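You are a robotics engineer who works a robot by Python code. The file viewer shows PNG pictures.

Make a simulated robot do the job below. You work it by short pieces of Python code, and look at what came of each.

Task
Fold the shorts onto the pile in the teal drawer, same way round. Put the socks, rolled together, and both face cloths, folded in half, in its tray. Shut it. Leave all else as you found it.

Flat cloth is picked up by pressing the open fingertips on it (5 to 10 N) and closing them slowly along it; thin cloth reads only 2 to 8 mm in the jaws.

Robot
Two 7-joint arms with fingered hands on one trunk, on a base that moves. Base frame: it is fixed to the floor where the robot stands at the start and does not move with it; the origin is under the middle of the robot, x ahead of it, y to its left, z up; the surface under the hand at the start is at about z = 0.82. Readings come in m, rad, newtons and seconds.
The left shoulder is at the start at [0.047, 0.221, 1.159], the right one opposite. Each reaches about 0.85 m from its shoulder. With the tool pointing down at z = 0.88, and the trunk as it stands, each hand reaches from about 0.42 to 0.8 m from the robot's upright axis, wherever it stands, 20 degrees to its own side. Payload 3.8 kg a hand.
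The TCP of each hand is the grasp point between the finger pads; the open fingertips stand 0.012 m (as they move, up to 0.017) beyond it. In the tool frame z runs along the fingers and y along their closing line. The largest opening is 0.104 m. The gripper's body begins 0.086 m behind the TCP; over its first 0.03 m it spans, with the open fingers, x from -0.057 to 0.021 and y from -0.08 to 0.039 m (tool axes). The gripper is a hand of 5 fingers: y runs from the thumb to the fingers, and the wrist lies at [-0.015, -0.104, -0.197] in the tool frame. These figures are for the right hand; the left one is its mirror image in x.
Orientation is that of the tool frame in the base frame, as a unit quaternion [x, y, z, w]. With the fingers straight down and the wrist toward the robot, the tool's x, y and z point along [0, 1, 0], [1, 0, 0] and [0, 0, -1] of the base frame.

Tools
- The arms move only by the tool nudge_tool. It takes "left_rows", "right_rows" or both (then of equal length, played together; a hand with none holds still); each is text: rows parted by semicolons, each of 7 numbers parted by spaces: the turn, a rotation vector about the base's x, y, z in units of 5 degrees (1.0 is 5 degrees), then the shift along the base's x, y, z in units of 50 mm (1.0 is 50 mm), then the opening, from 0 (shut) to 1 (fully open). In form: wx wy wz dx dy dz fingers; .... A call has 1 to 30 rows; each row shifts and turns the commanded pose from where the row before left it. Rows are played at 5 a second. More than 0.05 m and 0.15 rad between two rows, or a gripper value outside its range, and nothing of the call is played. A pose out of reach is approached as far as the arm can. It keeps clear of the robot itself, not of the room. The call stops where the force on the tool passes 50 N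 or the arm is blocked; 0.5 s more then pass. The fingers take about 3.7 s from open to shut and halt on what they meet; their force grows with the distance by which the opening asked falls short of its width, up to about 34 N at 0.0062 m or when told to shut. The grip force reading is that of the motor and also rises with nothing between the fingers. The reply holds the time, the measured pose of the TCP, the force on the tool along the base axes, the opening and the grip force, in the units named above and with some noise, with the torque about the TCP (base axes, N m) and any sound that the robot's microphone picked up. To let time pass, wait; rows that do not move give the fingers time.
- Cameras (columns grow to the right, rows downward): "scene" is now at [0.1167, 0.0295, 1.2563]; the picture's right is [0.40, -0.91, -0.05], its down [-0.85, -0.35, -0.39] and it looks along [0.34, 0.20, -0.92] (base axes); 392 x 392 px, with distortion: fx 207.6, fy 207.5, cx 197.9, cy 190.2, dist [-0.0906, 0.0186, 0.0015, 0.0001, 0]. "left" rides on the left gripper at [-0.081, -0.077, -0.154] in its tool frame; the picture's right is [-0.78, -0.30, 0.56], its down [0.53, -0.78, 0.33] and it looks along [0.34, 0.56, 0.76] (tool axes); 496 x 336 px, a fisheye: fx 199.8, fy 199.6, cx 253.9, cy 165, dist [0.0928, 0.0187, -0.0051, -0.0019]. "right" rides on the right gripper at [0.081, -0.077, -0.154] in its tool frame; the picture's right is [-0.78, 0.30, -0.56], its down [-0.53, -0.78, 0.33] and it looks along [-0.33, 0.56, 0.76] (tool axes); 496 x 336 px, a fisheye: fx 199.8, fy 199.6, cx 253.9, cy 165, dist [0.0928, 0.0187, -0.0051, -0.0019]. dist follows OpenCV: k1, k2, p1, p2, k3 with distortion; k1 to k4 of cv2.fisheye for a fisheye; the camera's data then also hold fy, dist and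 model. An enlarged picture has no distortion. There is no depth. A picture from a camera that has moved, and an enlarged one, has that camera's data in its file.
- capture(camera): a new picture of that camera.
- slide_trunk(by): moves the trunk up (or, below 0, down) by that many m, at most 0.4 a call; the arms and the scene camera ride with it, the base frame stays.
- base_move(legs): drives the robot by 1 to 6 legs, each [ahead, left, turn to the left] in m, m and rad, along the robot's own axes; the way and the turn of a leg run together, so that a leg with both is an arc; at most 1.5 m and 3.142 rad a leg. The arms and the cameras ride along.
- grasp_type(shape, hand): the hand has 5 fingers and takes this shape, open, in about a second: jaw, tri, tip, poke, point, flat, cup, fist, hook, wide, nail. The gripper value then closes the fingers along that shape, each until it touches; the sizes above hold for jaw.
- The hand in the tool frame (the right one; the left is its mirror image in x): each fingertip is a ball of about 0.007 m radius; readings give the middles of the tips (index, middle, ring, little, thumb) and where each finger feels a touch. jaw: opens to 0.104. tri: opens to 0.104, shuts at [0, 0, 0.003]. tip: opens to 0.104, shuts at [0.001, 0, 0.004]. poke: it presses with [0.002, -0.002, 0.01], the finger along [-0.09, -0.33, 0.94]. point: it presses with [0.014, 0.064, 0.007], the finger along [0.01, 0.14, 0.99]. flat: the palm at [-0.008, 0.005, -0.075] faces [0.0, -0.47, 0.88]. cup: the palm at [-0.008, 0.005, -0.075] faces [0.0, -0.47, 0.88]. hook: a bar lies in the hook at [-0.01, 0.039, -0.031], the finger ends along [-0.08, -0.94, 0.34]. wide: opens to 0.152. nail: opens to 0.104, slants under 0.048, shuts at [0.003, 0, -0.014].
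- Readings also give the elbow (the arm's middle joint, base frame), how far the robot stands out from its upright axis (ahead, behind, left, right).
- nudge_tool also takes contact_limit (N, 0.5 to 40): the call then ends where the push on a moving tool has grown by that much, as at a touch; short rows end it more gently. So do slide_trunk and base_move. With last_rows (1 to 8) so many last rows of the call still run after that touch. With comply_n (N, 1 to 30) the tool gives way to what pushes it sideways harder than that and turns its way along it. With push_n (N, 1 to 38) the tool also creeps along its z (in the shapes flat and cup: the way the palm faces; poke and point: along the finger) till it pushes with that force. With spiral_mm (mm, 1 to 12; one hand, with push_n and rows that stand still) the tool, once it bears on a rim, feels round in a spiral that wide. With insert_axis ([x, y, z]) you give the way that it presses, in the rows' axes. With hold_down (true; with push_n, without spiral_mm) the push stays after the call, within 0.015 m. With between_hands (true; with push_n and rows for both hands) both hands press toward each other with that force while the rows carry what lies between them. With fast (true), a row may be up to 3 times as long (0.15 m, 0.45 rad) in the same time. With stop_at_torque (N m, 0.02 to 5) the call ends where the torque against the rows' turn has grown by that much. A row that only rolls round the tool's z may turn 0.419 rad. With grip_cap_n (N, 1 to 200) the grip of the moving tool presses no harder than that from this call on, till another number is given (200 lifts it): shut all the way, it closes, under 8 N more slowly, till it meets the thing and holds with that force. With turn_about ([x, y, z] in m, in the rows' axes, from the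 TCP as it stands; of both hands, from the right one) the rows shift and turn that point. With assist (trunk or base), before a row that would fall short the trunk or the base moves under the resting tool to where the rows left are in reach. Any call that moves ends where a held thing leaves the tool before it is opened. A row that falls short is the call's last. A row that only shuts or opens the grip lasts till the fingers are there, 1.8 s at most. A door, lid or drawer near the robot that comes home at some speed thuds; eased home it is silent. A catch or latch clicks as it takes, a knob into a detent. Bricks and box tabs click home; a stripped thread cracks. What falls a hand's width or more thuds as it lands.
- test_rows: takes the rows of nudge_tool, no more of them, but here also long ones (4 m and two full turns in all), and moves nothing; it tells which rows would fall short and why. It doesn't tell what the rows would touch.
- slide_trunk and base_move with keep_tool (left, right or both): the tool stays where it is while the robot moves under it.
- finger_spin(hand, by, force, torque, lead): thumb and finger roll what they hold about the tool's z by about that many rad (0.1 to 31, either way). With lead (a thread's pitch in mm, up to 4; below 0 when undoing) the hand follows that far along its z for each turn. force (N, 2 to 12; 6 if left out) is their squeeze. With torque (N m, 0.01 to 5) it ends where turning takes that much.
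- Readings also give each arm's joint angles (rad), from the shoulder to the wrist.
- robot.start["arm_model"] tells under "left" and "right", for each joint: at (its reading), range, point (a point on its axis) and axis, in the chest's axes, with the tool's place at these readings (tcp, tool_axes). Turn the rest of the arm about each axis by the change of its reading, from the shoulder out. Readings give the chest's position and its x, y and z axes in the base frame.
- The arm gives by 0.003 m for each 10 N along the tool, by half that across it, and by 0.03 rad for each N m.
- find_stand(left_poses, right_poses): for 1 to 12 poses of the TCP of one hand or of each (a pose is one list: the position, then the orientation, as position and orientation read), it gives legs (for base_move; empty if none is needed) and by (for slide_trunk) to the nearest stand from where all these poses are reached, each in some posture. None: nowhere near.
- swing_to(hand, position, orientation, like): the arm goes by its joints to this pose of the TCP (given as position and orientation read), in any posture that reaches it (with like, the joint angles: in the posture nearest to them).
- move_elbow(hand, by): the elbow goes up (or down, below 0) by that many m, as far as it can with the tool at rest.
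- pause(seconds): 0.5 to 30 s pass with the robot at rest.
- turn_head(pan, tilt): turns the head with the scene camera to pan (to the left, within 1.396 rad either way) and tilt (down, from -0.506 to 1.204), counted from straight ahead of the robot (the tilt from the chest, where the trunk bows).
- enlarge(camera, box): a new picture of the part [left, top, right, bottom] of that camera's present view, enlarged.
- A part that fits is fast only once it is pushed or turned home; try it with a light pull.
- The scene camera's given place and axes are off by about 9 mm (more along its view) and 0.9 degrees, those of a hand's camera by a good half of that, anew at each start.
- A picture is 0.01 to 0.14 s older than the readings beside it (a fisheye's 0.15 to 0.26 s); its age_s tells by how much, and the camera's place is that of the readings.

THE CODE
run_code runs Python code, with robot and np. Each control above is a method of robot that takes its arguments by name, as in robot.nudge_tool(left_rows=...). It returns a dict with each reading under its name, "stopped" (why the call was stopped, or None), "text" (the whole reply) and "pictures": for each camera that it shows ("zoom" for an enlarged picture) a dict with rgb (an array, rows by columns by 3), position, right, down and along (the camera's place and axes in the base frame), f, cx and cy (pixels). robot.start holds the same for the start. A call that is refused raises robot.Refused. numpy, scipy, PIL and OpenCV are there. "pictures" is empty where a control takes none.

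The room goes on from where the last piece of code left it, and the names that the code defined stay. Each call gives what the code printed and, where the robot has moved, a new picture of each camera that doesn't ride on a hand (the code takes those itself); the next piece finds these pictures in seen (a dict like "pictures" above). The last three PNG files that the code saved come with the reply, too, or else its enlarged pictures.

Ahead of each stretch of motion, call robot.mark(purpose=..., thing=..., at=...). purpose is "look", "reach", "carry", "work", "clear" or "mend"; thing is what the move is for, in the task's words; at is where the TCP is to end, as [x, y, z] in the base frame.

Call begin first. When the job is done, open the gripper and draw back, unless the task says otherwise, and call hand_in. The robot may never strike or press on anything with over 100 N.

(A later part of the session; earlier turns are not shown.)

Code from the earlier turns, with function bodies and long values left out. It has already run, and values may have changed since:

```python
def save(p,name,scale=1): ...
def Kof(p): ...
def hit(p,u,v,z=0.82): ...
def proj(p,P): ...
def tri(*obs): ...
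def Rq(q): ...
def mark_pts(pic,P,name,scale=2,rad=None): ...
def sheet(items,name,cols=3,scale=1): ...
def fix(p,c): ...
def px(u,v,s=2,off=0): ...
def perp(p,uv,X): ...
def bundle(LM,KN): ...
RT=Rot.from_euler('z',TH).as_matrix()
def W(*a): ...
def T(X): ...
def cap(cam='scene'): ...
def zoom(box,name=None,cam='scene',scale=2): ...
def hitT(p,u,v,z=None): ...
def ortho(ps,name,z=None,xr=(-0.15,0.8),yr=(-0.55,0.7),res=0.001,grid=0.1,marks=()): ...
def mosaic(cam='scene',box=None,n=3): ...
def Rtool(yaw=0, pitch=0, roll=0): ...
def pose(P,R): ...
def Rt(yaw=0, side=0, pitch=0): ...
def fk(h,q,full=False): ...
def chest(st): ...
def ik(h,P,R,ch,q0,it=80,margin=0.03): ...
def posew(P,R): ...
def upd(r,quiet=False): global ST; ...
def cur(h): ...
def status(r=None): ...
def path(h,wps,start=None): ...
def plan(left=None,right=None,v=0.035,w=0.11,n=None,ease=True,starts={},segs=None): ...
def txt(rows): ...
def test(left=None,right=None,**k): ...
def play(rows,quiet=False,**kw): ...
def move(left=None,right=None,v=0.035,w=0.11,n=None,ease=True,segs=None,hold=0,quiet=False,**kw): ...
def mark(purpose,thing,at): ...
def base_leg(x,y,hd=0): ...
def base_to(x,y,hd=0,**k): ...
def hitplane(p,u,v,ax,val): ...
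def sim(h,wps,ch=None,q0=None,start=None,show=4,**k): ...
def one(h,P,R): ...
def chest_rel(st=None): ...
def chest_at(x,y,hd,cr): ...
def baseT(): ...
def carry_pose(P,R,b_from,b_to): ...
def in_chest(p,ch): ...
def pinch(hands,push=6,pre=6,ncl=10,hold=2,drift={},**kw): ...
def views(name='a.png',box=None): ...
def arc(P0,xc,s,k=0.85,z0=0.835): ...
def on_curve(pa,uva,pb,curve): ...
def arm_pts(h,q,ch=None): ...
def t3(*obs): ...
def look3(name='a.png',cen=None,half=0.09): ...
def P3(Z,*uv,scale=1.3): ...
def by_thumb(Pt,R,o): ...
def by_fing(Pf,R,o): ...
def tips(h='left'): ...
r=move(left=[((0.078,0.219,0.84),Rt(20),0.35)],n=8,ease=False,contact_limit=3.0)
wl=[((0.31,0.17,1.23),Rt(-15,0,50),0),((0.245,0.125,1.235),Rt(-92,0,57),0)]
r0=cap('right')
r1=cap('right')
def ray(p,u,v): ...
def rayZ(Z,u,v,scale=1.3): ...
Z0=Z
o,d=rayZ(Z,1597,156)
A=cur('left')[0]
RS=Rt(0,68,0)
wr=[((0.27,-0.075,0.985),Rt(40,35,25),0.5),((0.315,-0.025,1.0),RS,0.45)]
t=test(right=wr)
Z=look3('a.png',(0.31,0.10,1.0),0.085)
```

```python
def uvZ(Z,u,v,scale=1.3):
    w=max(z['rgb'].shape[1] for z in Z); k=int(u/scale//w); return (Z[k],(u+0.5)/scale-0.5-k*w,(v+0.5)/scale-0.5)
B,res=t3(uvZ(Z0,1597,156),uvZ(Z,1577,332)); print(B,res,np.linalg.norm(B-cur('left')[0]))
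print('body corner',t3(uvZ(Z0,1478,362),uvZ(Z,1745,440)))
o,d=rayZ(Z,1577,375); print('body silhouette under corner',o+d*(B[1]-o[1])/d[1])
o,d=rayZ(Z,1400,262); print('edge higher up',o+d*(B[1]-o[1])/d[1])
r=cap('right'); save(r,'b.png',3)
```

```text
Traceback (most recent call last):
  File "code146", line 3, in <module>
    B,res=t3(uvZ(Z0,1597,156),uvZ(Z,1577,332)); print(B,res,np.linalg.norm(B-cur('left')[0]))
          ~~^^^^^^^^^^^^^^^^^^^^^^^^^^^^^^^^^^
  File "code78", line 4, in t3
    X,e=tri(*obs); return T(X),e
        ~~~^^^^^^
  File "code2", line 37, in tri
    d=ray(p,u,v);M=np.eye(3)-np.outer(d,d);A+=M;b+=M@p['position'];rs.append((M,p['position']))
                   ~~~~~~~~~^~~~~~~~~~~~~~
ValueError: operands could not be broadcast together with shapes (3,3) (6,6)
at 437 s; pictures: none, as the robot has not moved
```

```python
import linecache,ast
src=''.join(linecache.getlines('code2')); rayT=ray
for node in ast.parse(src).body:
    if isinstance(node,ast.FunctionDef) and node.name=='ray':
        seg=ast.get_source_segment(src,node); print(seg); exec(seg)
def rayZ(Z,u,v,scale=1.3): return rayT(*uvZ(Z,u,v,scale))
B,res=t3(uvZ(Z0,1597,156),uvZ(Z,1577,332)); print(B,res,np.linalg.norm(B-cur('left')[0]))
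print('body corner',t3(uvZ(Z0,1478,362),uvZ(Z,1745,440)))
o,d=rayZ(Z,1577,375); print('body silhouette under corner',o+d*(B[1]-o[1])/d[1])
o,d=rayZ(Z,1400,262); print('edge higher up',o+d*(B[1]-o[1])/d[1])
r=cap('right'); save(r,'b.png',3)
```

```text
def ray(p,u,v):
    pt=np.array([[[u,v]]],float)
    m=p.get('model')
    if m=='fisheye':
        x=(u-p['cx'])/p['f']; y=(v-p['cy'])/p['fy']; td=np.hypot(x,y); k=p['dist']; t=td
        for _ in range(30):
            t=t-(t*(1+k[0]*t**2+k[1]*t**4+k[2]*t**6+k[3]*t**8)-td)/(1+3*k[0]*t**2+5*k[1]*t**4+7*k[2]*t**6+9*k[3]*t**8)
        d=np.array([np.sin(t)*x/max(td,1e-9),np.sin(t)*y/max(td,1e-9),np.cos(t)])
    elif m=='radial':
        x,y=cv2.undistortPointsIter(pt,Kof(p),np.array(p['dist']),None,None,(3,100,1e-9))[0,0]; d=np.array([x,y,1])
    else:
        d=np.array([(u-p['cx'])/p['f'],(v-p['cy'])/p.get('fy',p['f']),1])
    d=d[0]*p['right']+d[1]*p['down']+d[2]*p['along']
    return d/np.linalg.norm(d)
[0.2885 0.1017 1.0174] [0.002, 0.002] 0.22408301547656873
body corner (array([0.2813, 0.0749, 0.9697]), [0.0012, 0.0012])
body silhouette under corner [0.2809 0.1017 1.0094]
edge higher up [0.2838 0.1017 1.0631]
at 437 s; pictures: b.png
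```

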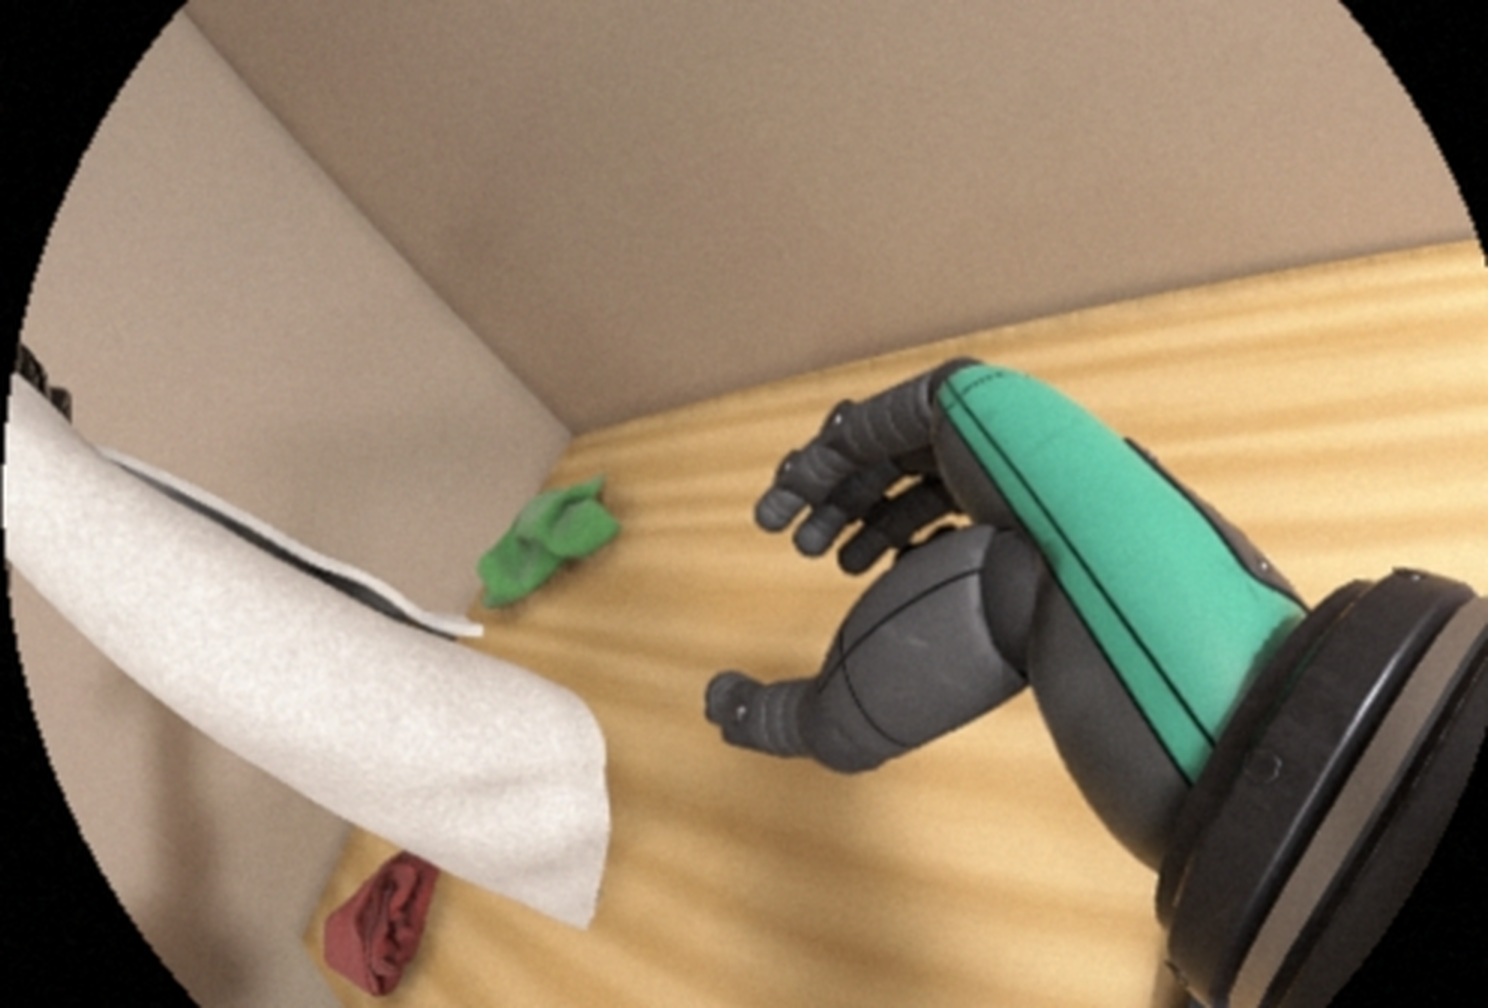

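```python
wr=[by_thumb((0.281,0.045,1.05),RS,0.4),by_thumb((0.277,0.085,1.044),RS,0.4),by_thumb((0.279,0.116,1.037),RS,0.38)]
t=test(right=wr,segs=[4,4,5])
if 'every row' in t['text']:
    mark('reach','the white face cloth',wr[-1][0])
    move(right=wr,segs=[4,4,5])
tips('right')
Z=look3('a.png',(0.29,0.11,1.03),0.06)
```

```text
15 rows: every row is in reach
right fingertips at the last pose, as now bent (base frame): [[0.65, 0.329, 1.042], [0.651, 0.323, 1.026], [0.653, 0.314, 1.011], [0.658, 0.297, 1.003], [0.589, 0.319, 1.036]]
t=440.5 stopped: None | base T [-0.3513  0.0089] hd -0.1
   left [0.2448 0.1251 1.2358] F [ 0.   0.4 -0.1] w 0.0034 g 34.0 q [ 1.43  0.32 -0.21  0.84  2.02 -1.62 -1.02] elb [-0.03  0.32  1.11]
   right [0.3059 0.1137 1.0375] F [0.3 0.3 0.1] w 0.0395 g 0.1 q [ 1.15  0.29 -0.89  1.31  1.17 -0.6   1.07] elb [-0.05 -0.27  1.03]
   > right joints allow a turn about the tool's z of: [1.571, -0.175]
   > stops so far: 3
index [0.333  0.1196 1.042 ] middle [0.3331 0.1127 1.0254] thumb [0.2782 0.1167 1.0367]
at 441 s; pictures: scene, a.png
```

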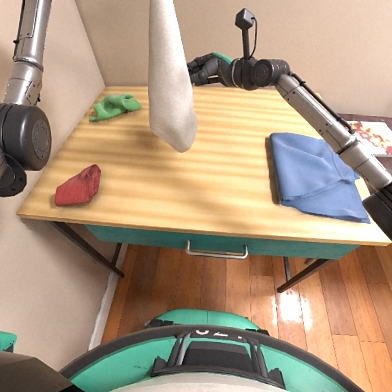

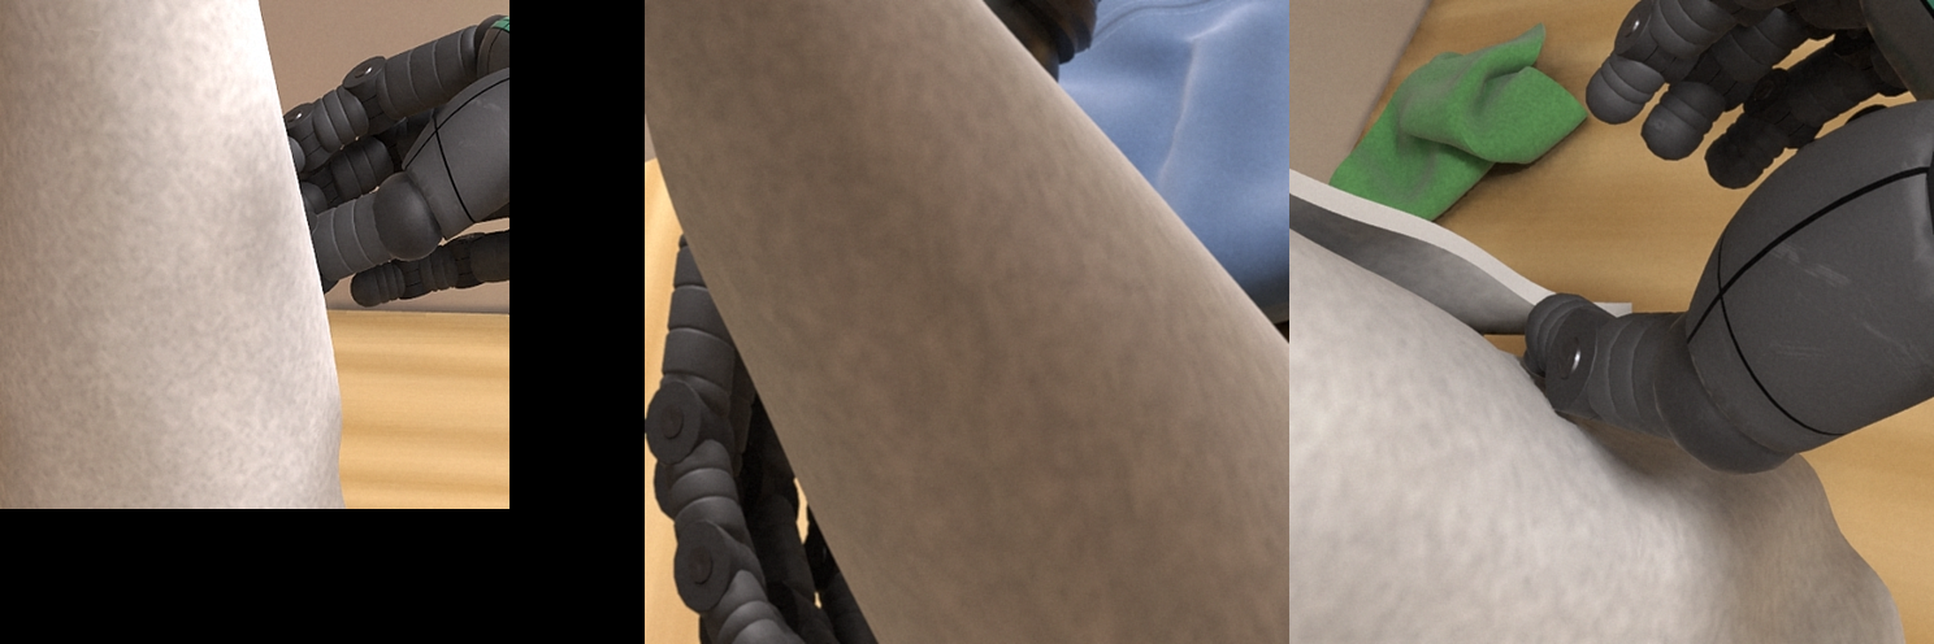

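```python
for z in(1.014,1.018,1.022):
    o,d=rayZ(Z,1631,310); P=o+d*(z-o[2])/d[2]; print('corner',P,np.linalg.norm(P-cur('left')[0]))
o,d=rayZ(Z,1485,334); print('bottom edge',[o+d*(z-o[2])/d[2] for z in(1.017,1.01)])
o,d=rayZ(Z,1548,335); print('thumb ray',o+d*(1.0367-o[2])/d[2])
z=zoom([190,130,290,230],'b.png',cam='right',scale=2)
```

```text
corner [0.294  0.1168 1.014 ] 0.22734045524738125
corner [0.2923 0.1138 1.018 ] 0.22320085662682143
corner [0.2906 0.1108 1.022 ] 0.21910979936388478
bottom edge [array([0.2844, 0.1537, 1.017 ]), array([0.287 , 0.1608, 1.01  ])]
thumb ray [0.2781 0.1175 1.0367]
at 441 s; pictures: b.png
```

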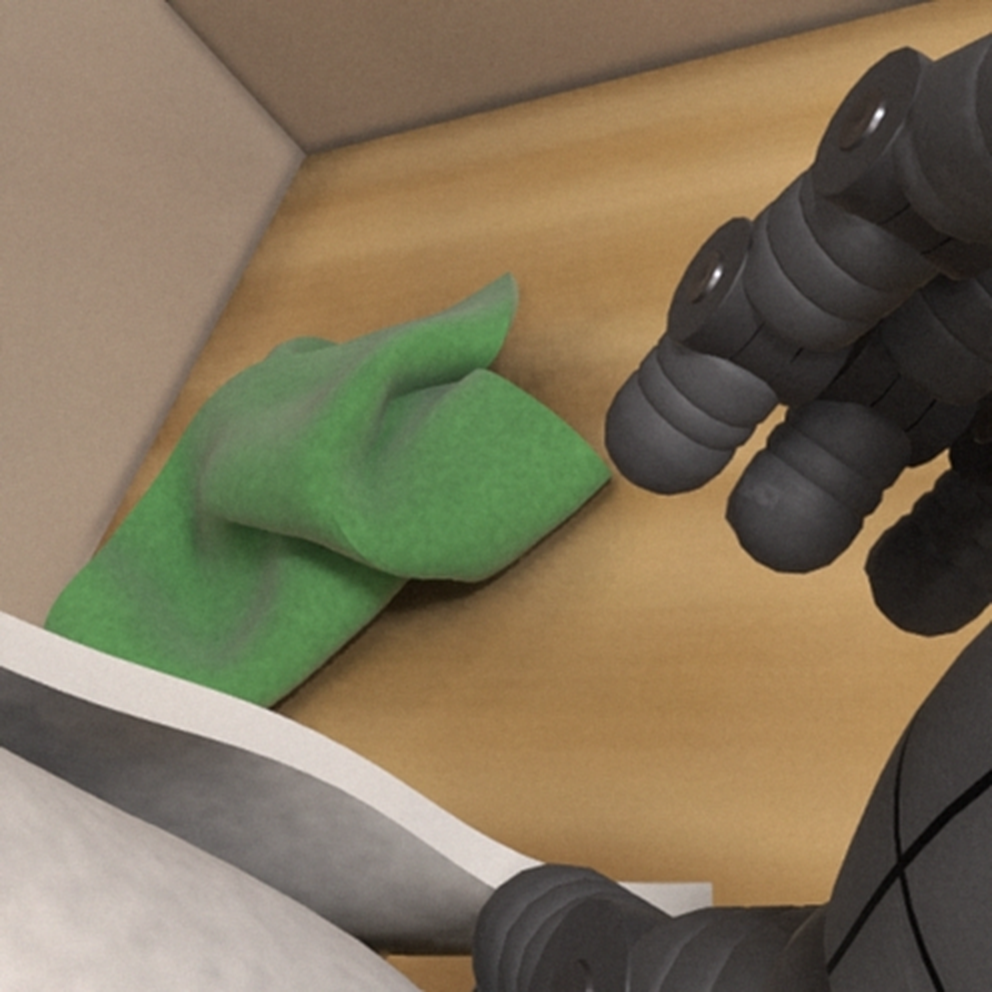

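```python
wr=[by_thumb((0.281,0.138,1.034),RS,0.3),((0.290,0.139,1.034),RS,0)]
move(right=wr,segs=[3.5,5],hold=2)
tips('right')
Z=look3('a.png',(0.29,0.13,1.03),0.06)
```

```text
t=443.9 stopped: None | base T [-0.3513  0.0089] hd -0.1
   left [0.2448 0.1251 1.2359] F [-0.1  0.3  0. ] w 0.0034 g 34.0 q [ 1.43  0.32 -0.21  0.84  2.02 -1.62 -1.02] elb [-0.03  0.32  1.11]
   right [0.2907 0.1385 1.0338] F [0.4 0.4 0.1] w 0.0000 g 30.0 q [ 1.12  0.26 -0.9   1.35  1.05 -0.6   1.18] elb [-0.05 -0.26  1.02]
   > right joints allow a turn about the tool's z of: [1.571, -0.175]
   > stops so far: 3
index [0.2955 0.1448 1.0387] middle [0.2933 0.1404 1.0209] thumb [0.2786 0.1417 1.0321]
at 444 s; pictures: scene, a.png
```

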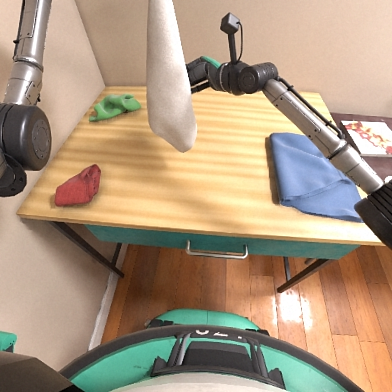

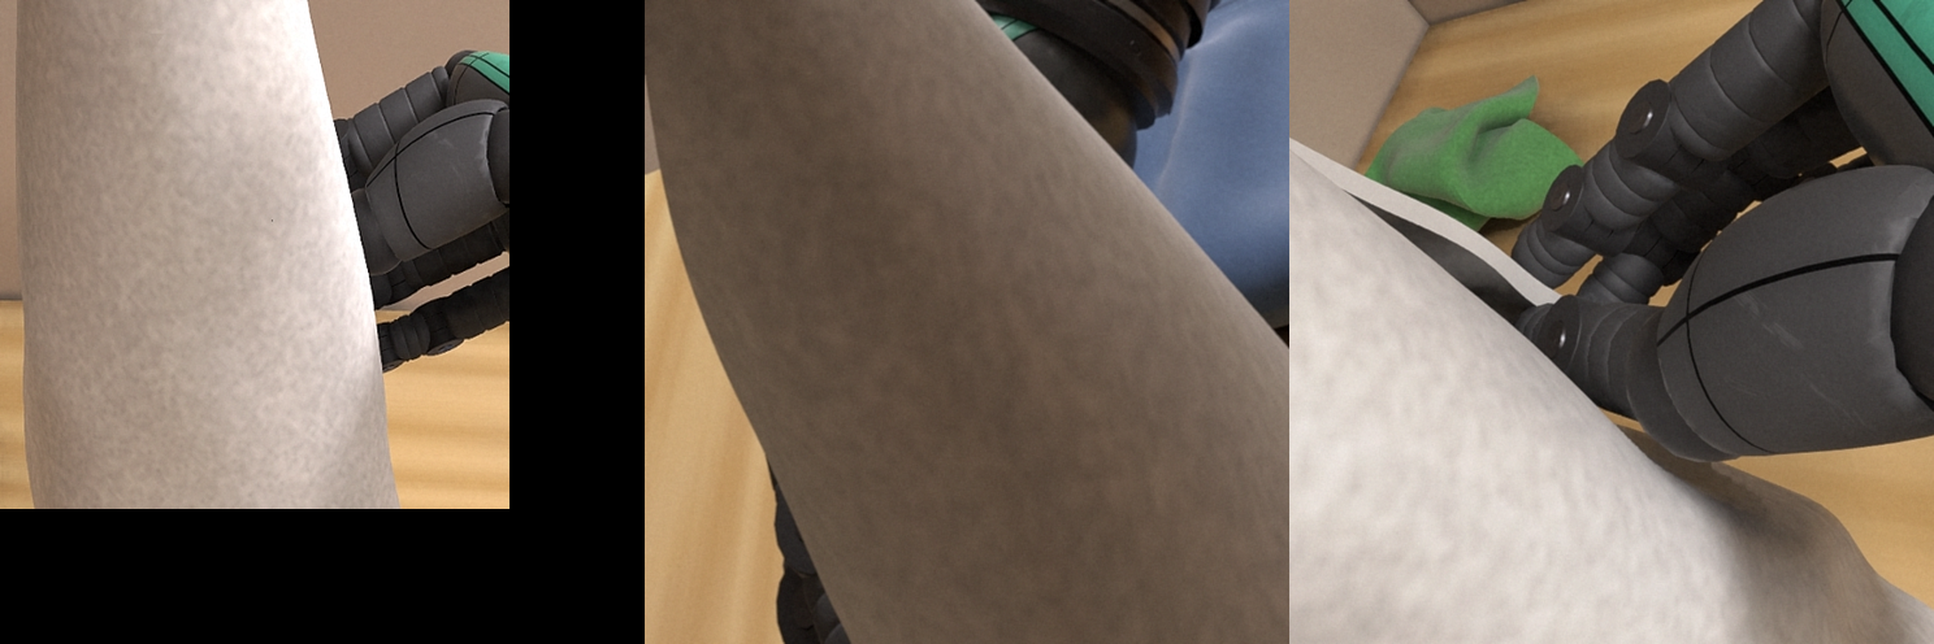

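```python
PL,RLc=cur('left'); PR,_=cur('right'); d0=PR-PL; L0=np.linalg.norm(d0)
mid0=(PL+PR)/2; mid1=np.array([0.30,0.135,1.135]); d1=np.array([0,-1.0,0])
wl=[];wr=[]
for f in(0.25,0.5,0.75,1.0):
    dv=d0/L0*(1-f)+d1*f; dv=dv/np.linalg.norm(dv)*(L0-0.006*np.sin(np.pi*f)-0.002*f); m=mid0*(1-f)+mid1*f
    wl.append((m-dv/2,Rt(-92+12*f,0,57-22*f),0)); wr.append((m+dv/2,Rt(0,68-58*f,14*f),0))
sim('left',wl,show=4,v=0.02); sim('right',wr,show=4,v=0.02); t=test(left=wl,right=wr,v=0.018,w=0.08)
if 'every row' in t['text']:
    mark('work','the white face cloth',wr[-1][0])
    move(left=wl,right=wr,v=0.018,w=0.08,hold=2)
Z=look3('a.png',(0.30,0.135,1.0),0.2)
```

```text
0 [0.2448 0.1251 1.2359] e 0.000 [ 1.43  0.32 -0.21  0.83  2.02 -1.62 -1.02] elb [-0.03  0.32  1.11]
4 [0.2611 0.1835 1.2198] e 0.000 [ 1.54  0.4  -0.27  0.67  1.93 -1.72 -1.09] elb [-0.03  0.34  1.14]
8 [0.2835 0.2287 1.1695] e 0.000 [ 1.65  0.42 -0.36  0.4   1.82 -1.77 -1.28] elb [-0.03  0.34  1.17]
11 [0.3    0.2378 1.135 ] e 0.001 [ 1.74  0.38 -0.45  0.19  1.73 -1.75 -1.41] elb [-0.03  0.33  1.2 ]
0 [0.2907 0.1385 1.0338] e 0.000 [ 1.13  0.26 -0.9   1.35  1.05 -0.6   1.18] elb [-0.05 -0.26  1.02]
4 [0.2987 0.0937 1.0441] e 0.000 [ 1.27  0.33 -0.96  1.43  0.88 -0.88  1.25] elb [-0.04 -0.28  1.06]
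8 [0.2992 0.0417 1.0954] e 0.000 [ 1.5   0.36 -1.04  1.46  0.83 -1.21  1.18] elb [-0.03 -0.29  1.12]
12 [0.3    0.0322 1.135 ] e 0.000 [ 1.68  0.27 -1.13  1.38  0.76 -1.4   1.07] elb [-0.02 -0.26  1.17]
15 rows: every row is in reach
left fingertips at the last pose, as now bent (base frame): [[0.594, 0.435, 1.136], [0.616, 0.432, 1.139], [0.628, 0.446, 1.137], [0.64, 0.456, 1.15], [0.606, 0.441, 1.141]]
right fingertips at the last pose, as now bent (base frame): [[0.629, 0.247, 1.133], [0.627, 0.229, 1.13], [0.626, 0.213, 1.131], [0.628, 0.195, 1.14], [0.621, 0.239, 1.132]]
t=449.7 stopped: None | base T [-0.3513  0.0089] hd -0.1
   left [0.3002 0.2376 1.1341] F [ 0.1 -1.2  0.2] w 0.0034 g 34.0 q [ 1.73  0.38 -0.42  0.2   1.7  -1.75 -1.41] elb [-0.03  0.33  1.19]
   right [0.2996 0.0326 1.1352] F [ 0.8  2.  -0.2] w 0.0000 g 34.0 q [ 1.68  0.27 -1.14  1.38  0.77 -1.4   1.06] elb [-0.02 -0.26  1.17]
   > left joints allow a turn about the tool's z of: [0.0, 0.0]
   > right joints allow a turn about the tool's z of: [1.222, -1.745]
   > stops so far: 3
at 450 s; pictures: scene, a.png
```

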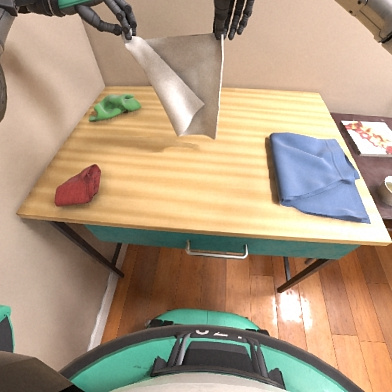

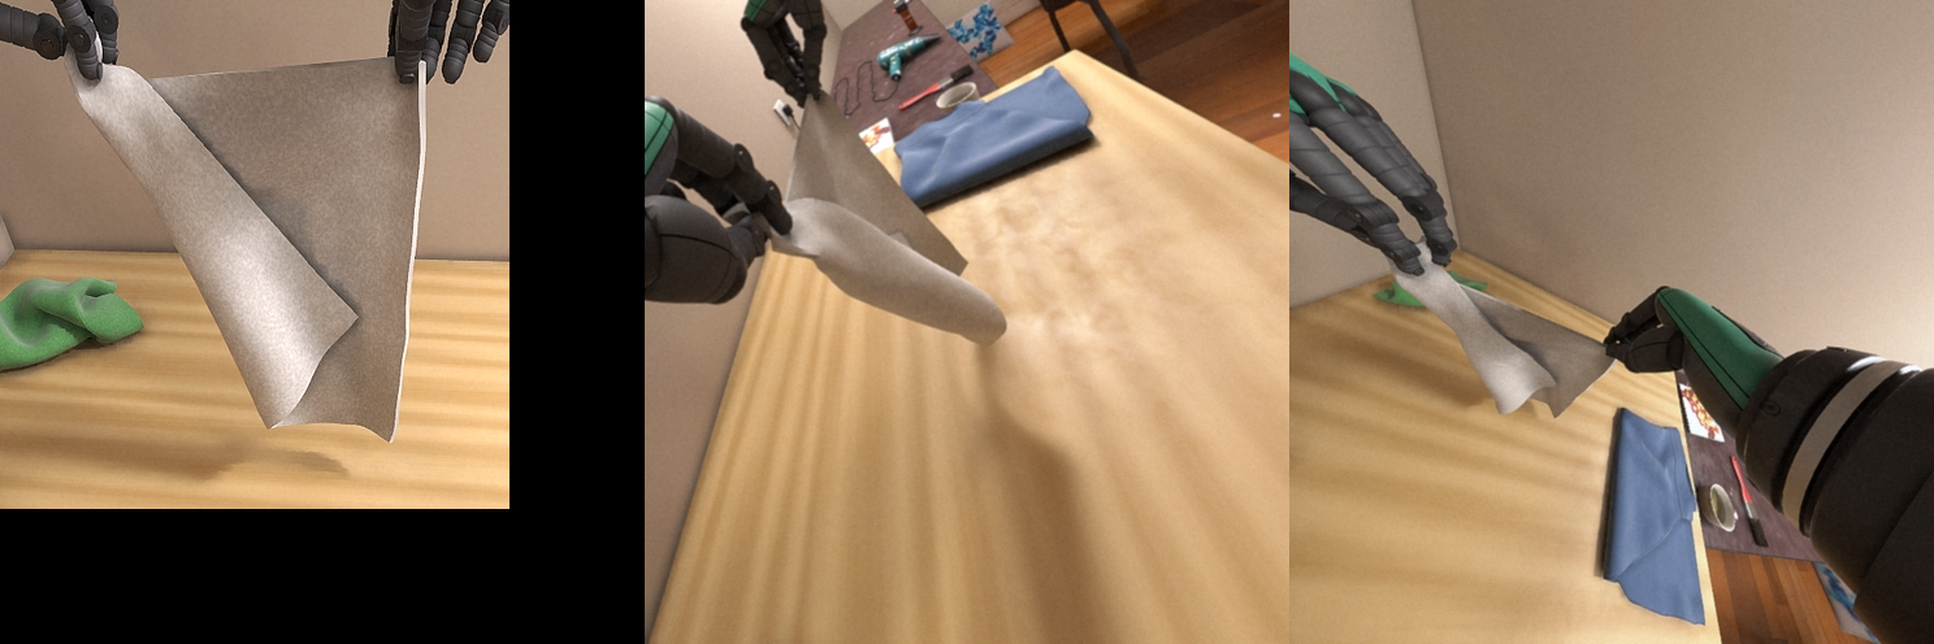

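```python
HW=0.1015
def both(m,RLh,RRh,hw=None,ang=0,oL=0,oR=0):
    hw=hw or HW; d=np.array([-np.sin(np.radians(ang)),np.cos(np.radians(ang)),0])*hw; m=np.array(m,float)
    return (m+d,RLh,oL),(m-d,RRh,oR)
def bmove(seq,do=True,**k):
    wl=[s[0] for s in seq]; wr=[s[1] for s in seq]
    kk={a:b for a,b in k.items() if a in('v','w','segs','n','ease')}
    t=test(left=wl,right=wr,**kk)
    if 'every row' in t['text'] and do: return move(left=wl,right=wr,**k)
seq=[both((0.285,0.14,1.075),Rt(-80,0,35),Rt(0,8,14)),both((0.20,0.115,1.0),Rt(-82,0,33),Rt(0,5,14)),both((0.135,0.07,0.95),Rt(-85,0,30),Rt(5,0,12))]
sim('left',[s[0] for s in seq],show=4,v=0.02)
mark('work','the white face cloth',seq[-1][1][0])
bmove(seq,v=0.02)
Z=look3('a.png',(0.22,0.11,0.87),0.17)
```

```text
0 [0.3002 0.2376 1.1341] e 0.001 [ 1.73  0.38 -0.42  0.19  1.7  -1.75 -1.41] elb [-0.03  0.33  1.19]
2 [0.2954 0.2406 1.1053] e 0.004 [ 1.75  0.36 -0.43  0.06  1.68 -1.76 -1.52] elb [-0.03  0.32  1.2 ]
3 [0.2901 0.2414 1.0878] e 0.008 [ 1.72  0.36 -0.42  0.06  1.69 -1.76 -1.54] elb [-0.03  0.32  1.19]
4 [0.2838 0.2415 1.0724] e 0.014 [ 1.69  0.36 -0.42  0.06  1.68 -1.76 -1.57] elb [-0.03  0.33  1.18]
5 [0.2745 0.2402 1.0587] e 0.020 [ 1.67  0.36 -0.42  0.06  1.68 -1.78 -1.59] elb [-0.03  0.33  1.18]
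6 [0.2619 0.2373 1.046 ] e 0.030 [ 1.65  0.36 -0.41  0.06  1.67 -1.79 -1.61] elb [-0.03  0.33  1.17]
7 [0.2473 0.2332 1.0342] e 0.041 [ 1.63  0.36 -0.4   0.06  1.66 -1.81 -1.62] elb [-0.03  0.33  1.17]
8 [0.2316 0.2283 1.0229] e 0.053 [ 1.6   0.36 -0.39  0.06  1.65 -1.83 -1.64] elb [-0.03  0.32  1.16]
9 [0.216  0.2228 1.012 ] e 0.066 [ 1.58  0.35 -0.38  0.06  1.64 -1.85 -1.66] elb [-0.02  0.32  1.15]
10 [0.2016 0.2172 1.0013] e 0.077 [ 1.56  0.35 -0.36  0.06  1.63 -1.86 -1.68] elb [-0.02  0.32  1.15]
11 [0.1885 0.211  0.9907] e 0.086 [ 1.54  0.34 -0.35  0.06  1.61 -1.87 -1.69] elb [-0.02  0.32  1.14]
12 [0.1756 0.2033 0.9804] e 0.096 [ 1.52  0.33 -0.34  0.06  1.59 -1.88 -1.71] elb [-0.02  0.32  1.13]
13 [0.1628 0.1943 0.9705] e 0.106 [ 1.5   0.31 -0.34  0.06  1.58 -1.88 -1.73] elb [-0.02  0.31  1.13]
14 [0.1501 0.1844 0.961 ] e 0.116 [ 1.47  0.3  -0.33  0.06  1.56 -1.89 -1.74] elb [-0.02  0.31  1.12]
15 [0.14   0.1759 0.9536] e 0.123 [ 1.46  0.28 -0.32  0.06  1.55 -1.89 -1.75] elb [-0.02  0.3   1.12]
16 [0.135  0.1715 0.95  ] e 0.127 [ 1.45  0.27 -0.31  0.06  1.54 -1.89 -1.76] elb [-0.02  0.3   1.12]
16 rows: every row is in reach
left fingertips at the last pose, as now bent (base frame): [[0.437, 0.351, 0.952], [0.459, 0.346, 0.953], [0.471, 0.359, 0.952], [0.485, 0.367, 0.966], [0.45, 0.355, 0.957]]
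right fingertips at the last pose, as now bent (base frame): [[0.473, 0.165, 0.947], [0.471, 0.146, 0.947], [0.472, 0.13, 0.95], [0.475, 0.115, 0.962], [0.466, 0.158, 0.948]]
t=453.4 stopped: None | base T [-0.3513  0.0089] hd -0.1
   left [0.1349 0.1708 0.9506] F [ 0.  -1.4  0. ] w 0.0034 g 34.5 q [ 0.6   0.73 -0.25  1.66  1.89 -1.4  -1.1 ] elb [-0.18  0.42  0.97]
   right [ 0.1352 -0.0315  0.95  ] F [0.7 2.4 0.1] w 0.0000 g 34.3 q [ 1.36  0.71 -1.37  2.2   0.51 -1.49  1.34] elb [-0.08 -0.38  1.09]
   > left joints allow a turn about the tool's z of: [2.094, -3.665]
   > right joints allow a turn about the tool's z of: [1.571, -4.189]
   > stops so far: 3
at 453 s; pictures: scene, a.png
```

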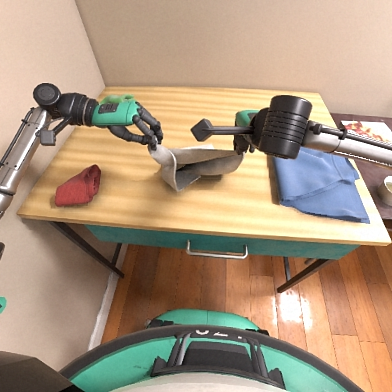

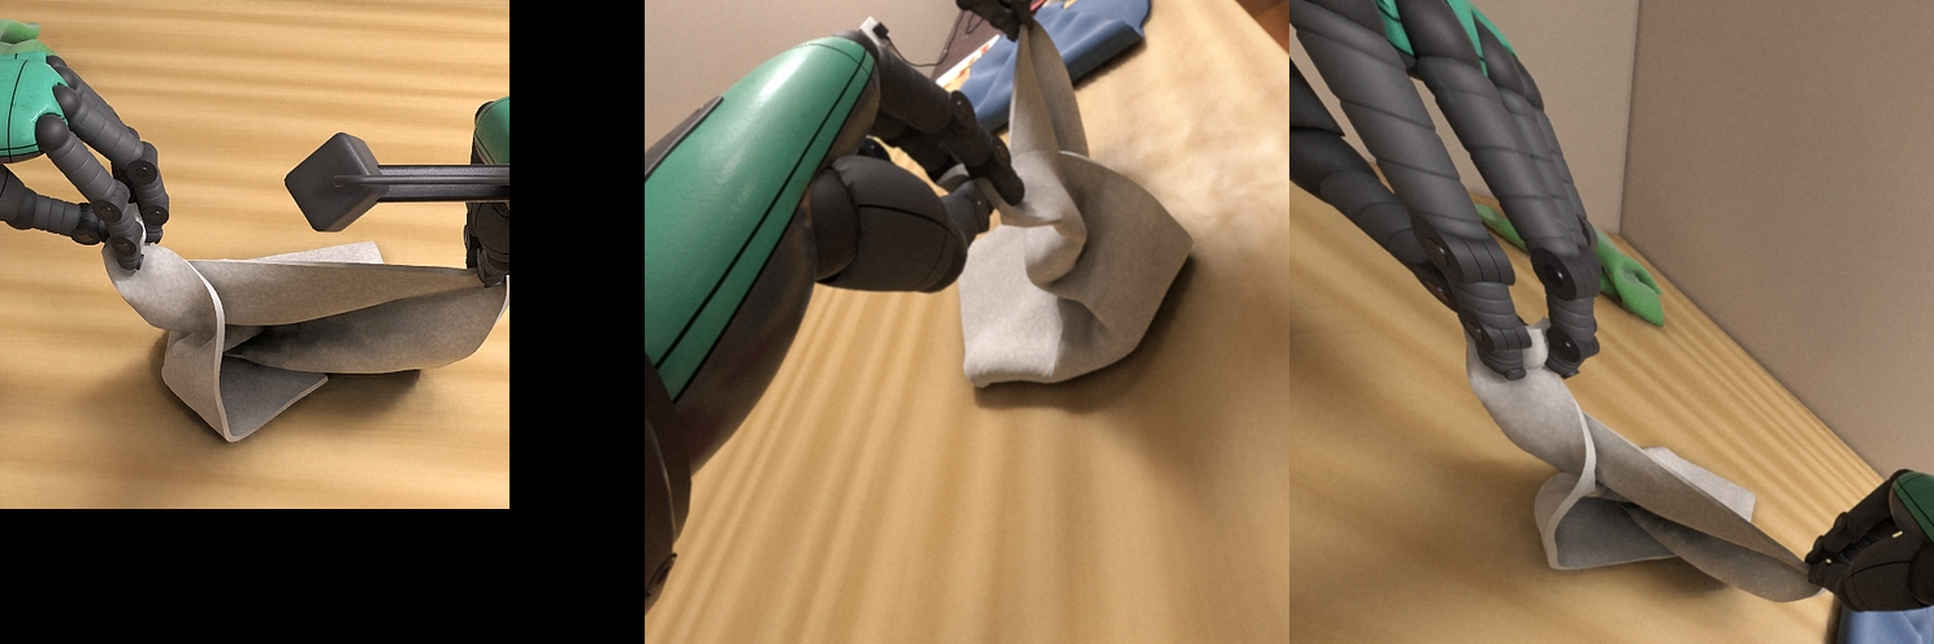

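```python
HW=0.1005
seq=[both((0.135,0.09,1.04),Rt(-85,0,33),Rt(3,0,14)),both((0.13,0.105,1.125),Rt(-85,0,36),Rt(0,0,16)),both((0.135,0.105,1.125),Rt(-85,0,36),Rt(0,0,16))]
mark('work','the white face cloth',(0.36,0.005,0.85))
bmove(seq,v=0.025,hold=3)
Z=look3('b.png',(0.14,0.105,1.0),0.2)
seq=[both((0.15,0.105,1.07),Rt(-82,0,35),Rt(0,0,12)),both((0.255,0.105,0.965),Rt(-70,0,30),Rt(3,0,4)),both((0.365,0.105,0.853),Rt(-58,0,26),Rt(5,0,0))]
sim('right',[s[1] for s in seq],show=6,v=0.02); sim('left',[s[0] for s in seq],show=6,v=0.02)
bmove(seq,v=0.02,do=False)
```

```text
9 rows: every row is in reach
left fingertips at the last pose, as now bent (base frame): [[0.433, 0.385, 1.127], [0.455, 0.381, 1.129], [0.467, 0.394, 1.127], [0.481, 0.403, 1.14], [0.446, 0.39, 1.132]]
right fingertips at the last pose, as now bent (base frame): [[0.469, 0.2, 1.122], [0.466, 0.182, 1.122], [0.465, 0.166, 1.125], [0.467, 0.15, 1.137], [0.462, 0.193, 1.123]]
t=455.8 stopped: None | base T [-0.3513  0.0089] hd -0.1
   left [0.1345 0.2063 1.1251] F [ 0.2 -0.9  0.3] w 0.0034 g 33.9 q [ 0.92  0.78 -0.17  1.6   2.07 -1.55 -0.84] elb [-0.13  0.43  1.03]
   right [0.1348 0.0051 1.1248] F [0.7 1.5 0.1] w 0.0000 g 33.6 q [ 1.67  0.46 -1.15  2.06  0.78 -1.83  1.3 ] elb [-0.03 -0.31  1.16]
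   > left joints allow a turn about the tool's z of: [1.92, -4.189]
   > right joints allow a turn about the tool's z of: [2.269, -4.014]
   > stops so far: 3
0 [0.1348 0.0051 1.1248] e 0.000 [ 1.67  0.46 -1.15  2.06  0.78 -1.83  1.3 ] elb [-0.03 -0.32  1.16]
6 [0.1776 0.0045 1.0321] e 0.000 [ 1.53  0.48 -1.25  1.93  0.72 -1.63  1.25] elb [-0.04 -0.32  1.12]
12 [0.2673 0.0045 0.9526] e 0.000 [ 1.46  0.37 -1.31  1.49  0.73 -1.34  1.04] elb [-0.03 -0.29  1.1 ]
18 [0.3488 0.0045 0.8697] e 0.000 [ 1.42  0.11 -1.33  0.85  0.79 -1.03  0.76] elb [-0.02 -0.21  1.09]
20 [0.365  0.0045 0.853 ] e 0.000 [ 1.42 -0.01 -1.32  0.61  0.84 -0.94  0.64] elb [-0.02 -0.18  1.09]
0 [0.1345 0.2063 1.1251] e 0.000 [ 0.92  0.78 -0.17  1.61  2.07 -1.55 -0.84] elb [-0.13  0.43  1.03]
6 [0.1775 0.2055 1.0323] e 0.000 [ 0.79  0.75 -0.21  1.54  1.93 -1.43 -0.98] elb [-0.15  0.43  1.  ]
12 [0.2672 0.2055 0.9527] e 0.000 [ 0.91  0.6  -0.35  1.19  1.74 -1.3  -1.13] elb [-0.11  0.39  1.  ]
18 [0.3488 0.2055 0.8697] e 0.000 [ 1.15  0.37 -0.43  0.57  1.64 -1.16 -1.4 ] elb [-0.05  0.33  1.04]
20 [0.365  0.2055 0.853 ] e 0.003 [ 1.29  0.27 -0.43  0.24  1.64 -1.13 -1.56] elb [-0.03  0.3   1.07]
20 rows: left hand would fall short: row 20 (row 20: the arm is stretched; short by 0.007 m and 0.017 rad; the last pose is in reach with the trunk moved by -0.1 m; with assist the robot looks for a place from which the rows are in reach)
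left fingertips at the last pose, as now bent (base frame): [[0.667, 0.408, 0.854], [0.688, 0.414, 0.855], [0.693, 0.431, 0.854], [0.703, 0.443, 0.868], [0.676, 0.417, 0.859]]
right fingertips at the last pose, as now bent (base frame): [[0.696, 0.226, 0.849], [0.695, 0.207, 0.85], [0.696, 0.191, 0.854], [0.703, 0.176, 0.866], [0.69, 0.218, 0.852]]
at 457 s; pictures: scene, b.png
```

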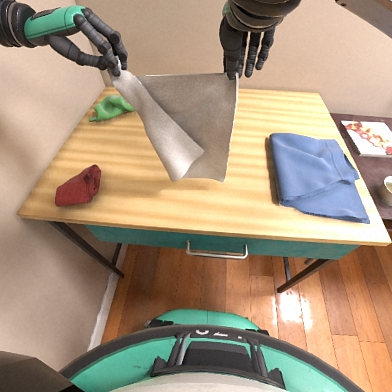

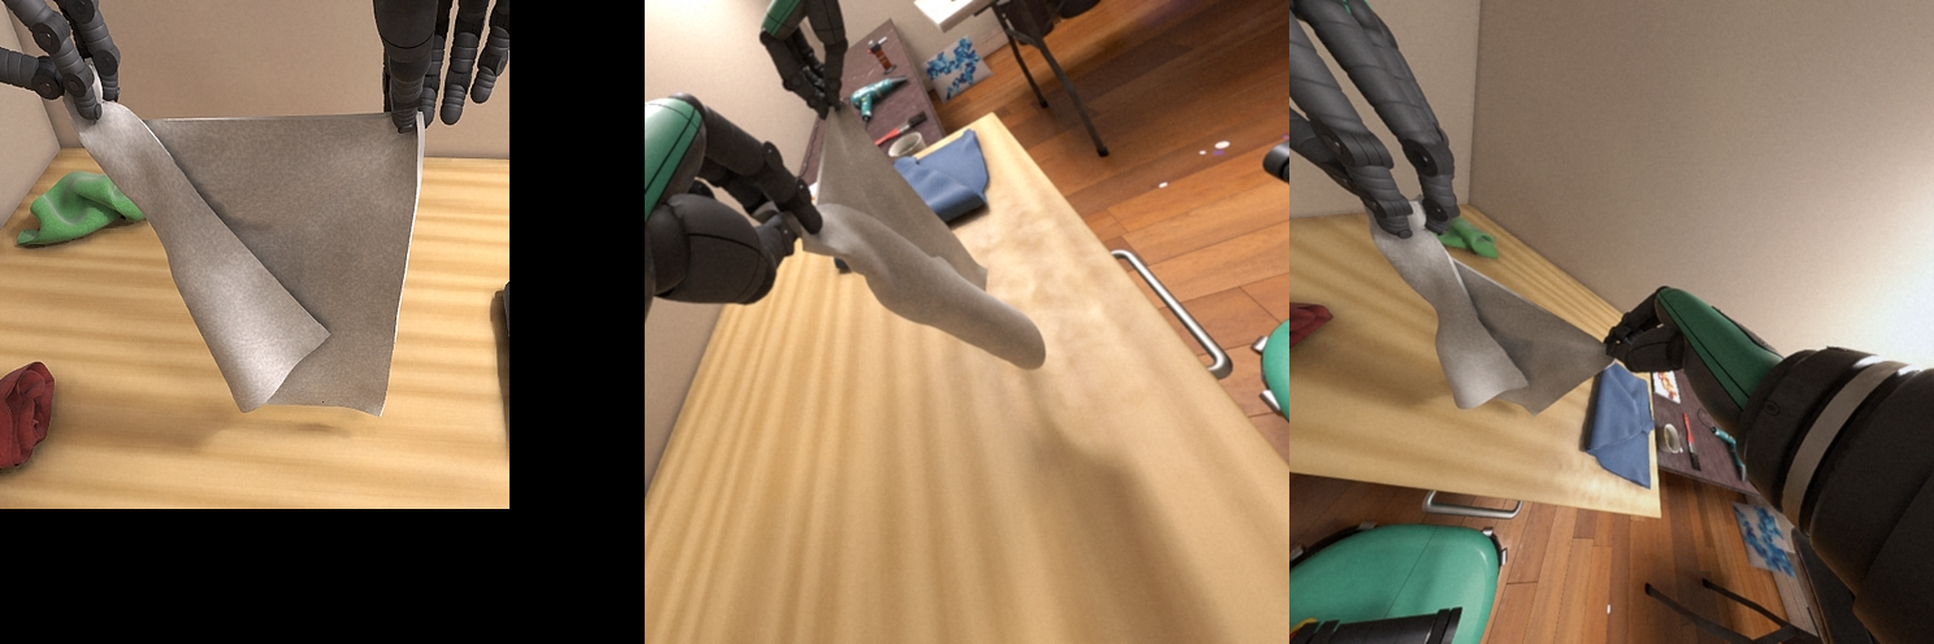

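```python
seq=[both((0.15,0.105,1.07),Rt(-82,0,35),Rt(0,0,12)),both((0.25,0.105,0.965),Rt(-70,0,30),Rt(3,0,4)),both((0.352,0.105,0.85),Rt(-58,0,26),Rt(5,0,0))]
bmove(seq,v=0.02)
Z=look3('a.png',(0.23,0.105,0.84),0.17)
ms=mosaic('scene',(100,90,270,240),2); ortho(ms,'b.png',z=0.825,xr=(0.0,0.5),yr=(-0.1,0.4),res=0.0005,grid=0.05)
```

```text
20 rows: every row is in reach
left fingertips at the last pose, as now bent (base frame): [[0.654, 0.407, 0.851], [0.675, 0.412, 0.852], [0.68, 0.429, 0.851], [0.69, 0.442, 0.865], [0.663, 0.416, 0.856]]
right fingertips at the last pose, as now bent (base frame): [[0.684, 0.225, 0.846], [0.682, 0.206, 0.847], [0.684, 0.19, 0.851], [0.69, 0.175, 0.863], [0.677, 0.217, 0.849]]
t=463.1 stopped: None | base T [-0.3513  0.0089] hd -0.1
   left [0.3523 0.2048 0.8499] F [-0.1 -1.5  0. ] w 0.0034 g 33.8 q [ 1.16  0.33 -0.39  0.48  1.61 -1.14 -1.46] elb [-0.05  0.32  1.04]
   right [0.3523 0.0039 0.8504] F [0.8 2.  0.4] w 0.0000 g 33.8 q [ 1.4   0.06 -1.31  0.76  0.79 -0.99  0.71] elb [-0.02 -0.2   1.08]
   > left joints allow a turn about the tool's z of: [0.0, -2.793]
   > right joints allow a turn about the tool's z of: [0.524, -0.698]
   > stops so far: 3
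at 463 s; pictures: scene, a.png, b.png
```

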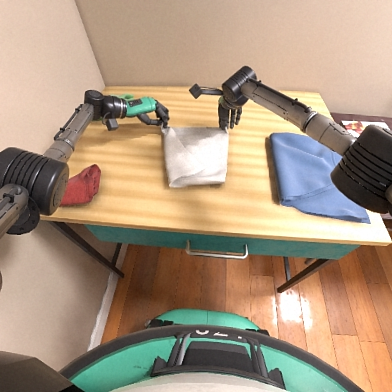

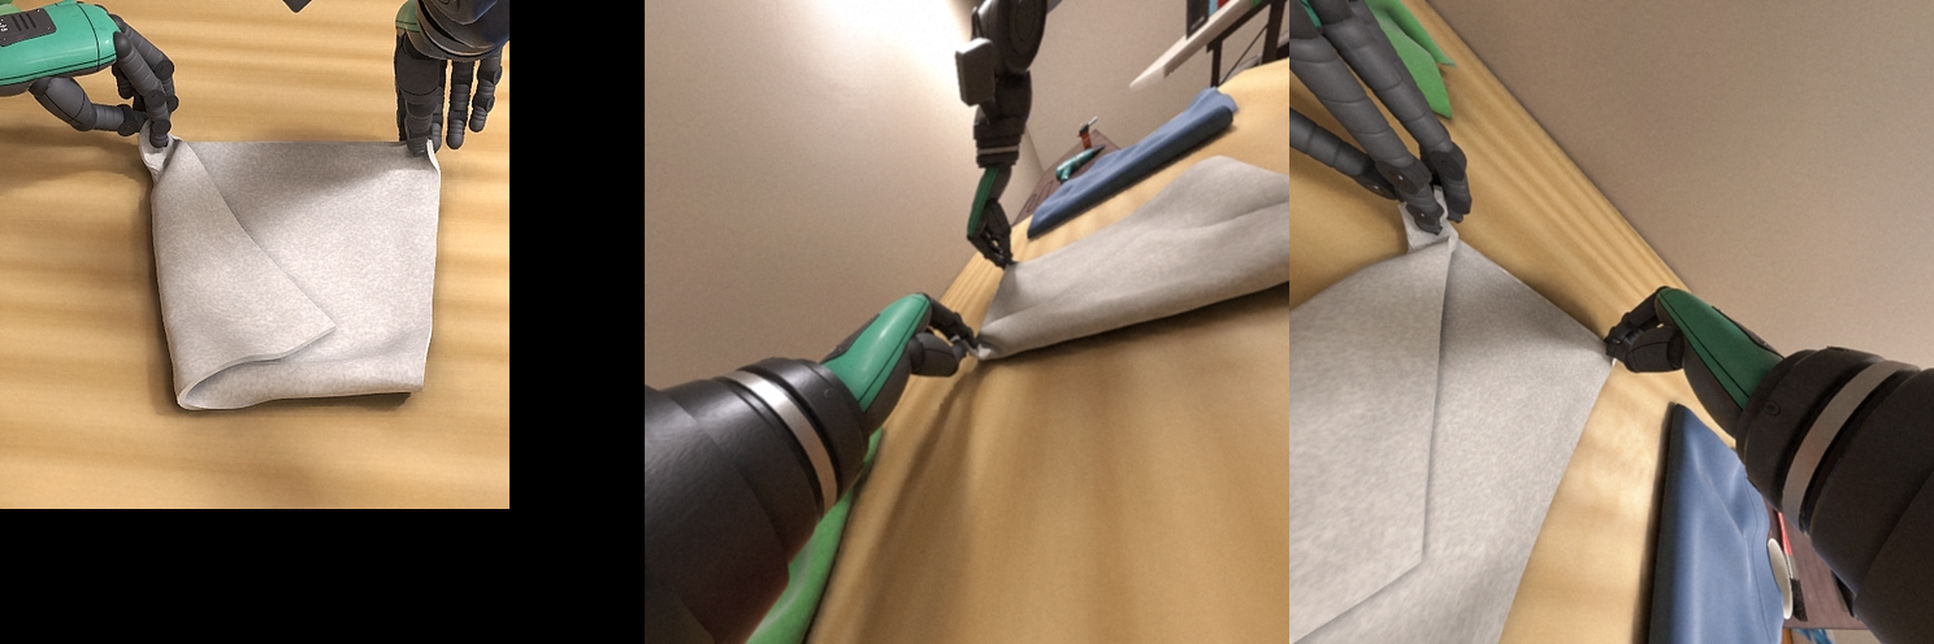

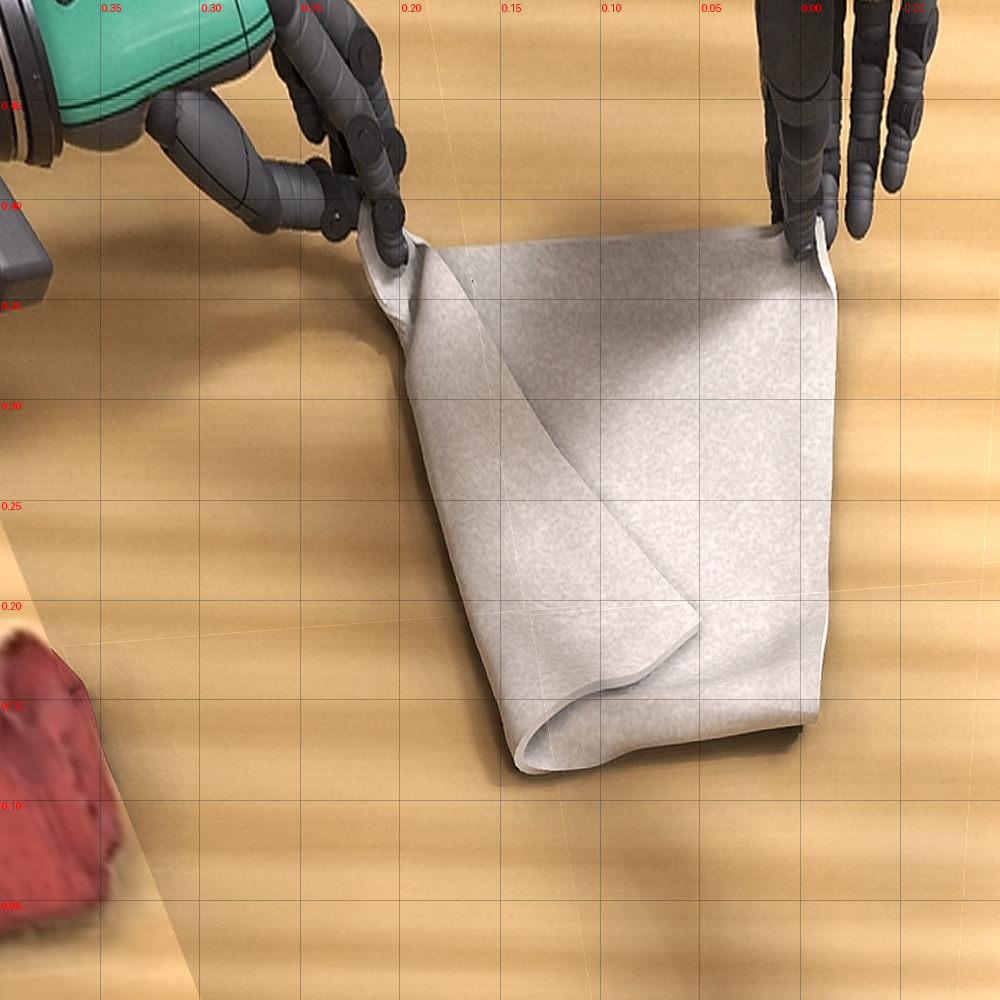

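```python
wl=[((0.352,0.206,0.843),Rt(-58,0,24),0.0),((0.352,0.212,0.846),Rt(-58,0,24),0.25),((0.345,0.24,0.885),Rt(-50,0,22),0.4),((0.25,0.2,0.93),Rt(-30,0,22),0.45)]
wr=[((0.353,0.004,0.842),None,0)]*4
mark('clear','the white face cloth',wl[-1][0])
move(left=wl,right=wr,segs=[1.5,4,3,4])
Z=look3('a.png',(0.23,0.105,0.84),0.17)
```

```text
t=466.2 stopped: None | base T [-0.3513  0.0089] hd -0.1
   left [0.2501 0.2006 0.9301] F [-0.1  0.  -0.4] w 0.0448 g 0.0 q [ 0.65  0.82 -0.46  1.83  0.96 -0.86  0.02] elb [-0.18  0.44  0.99]
   right [0.3528 0.004  0.8421] F [0.7 0.6 0.5] w 0.0000 g 33.8 q [ 1.38  0.05 -1.31  0.74  0.78 -0.97  0.7 ] elb [-0.02 -0.2   1.07]
   > left joints allow a turn about the tool's z of: [2.967, -2.618]
   > right joints allow a turn about the tool's z of: [0.524, -0.524]
   > stops so far: 3
at 466 s; pictures: scene, a.png
```

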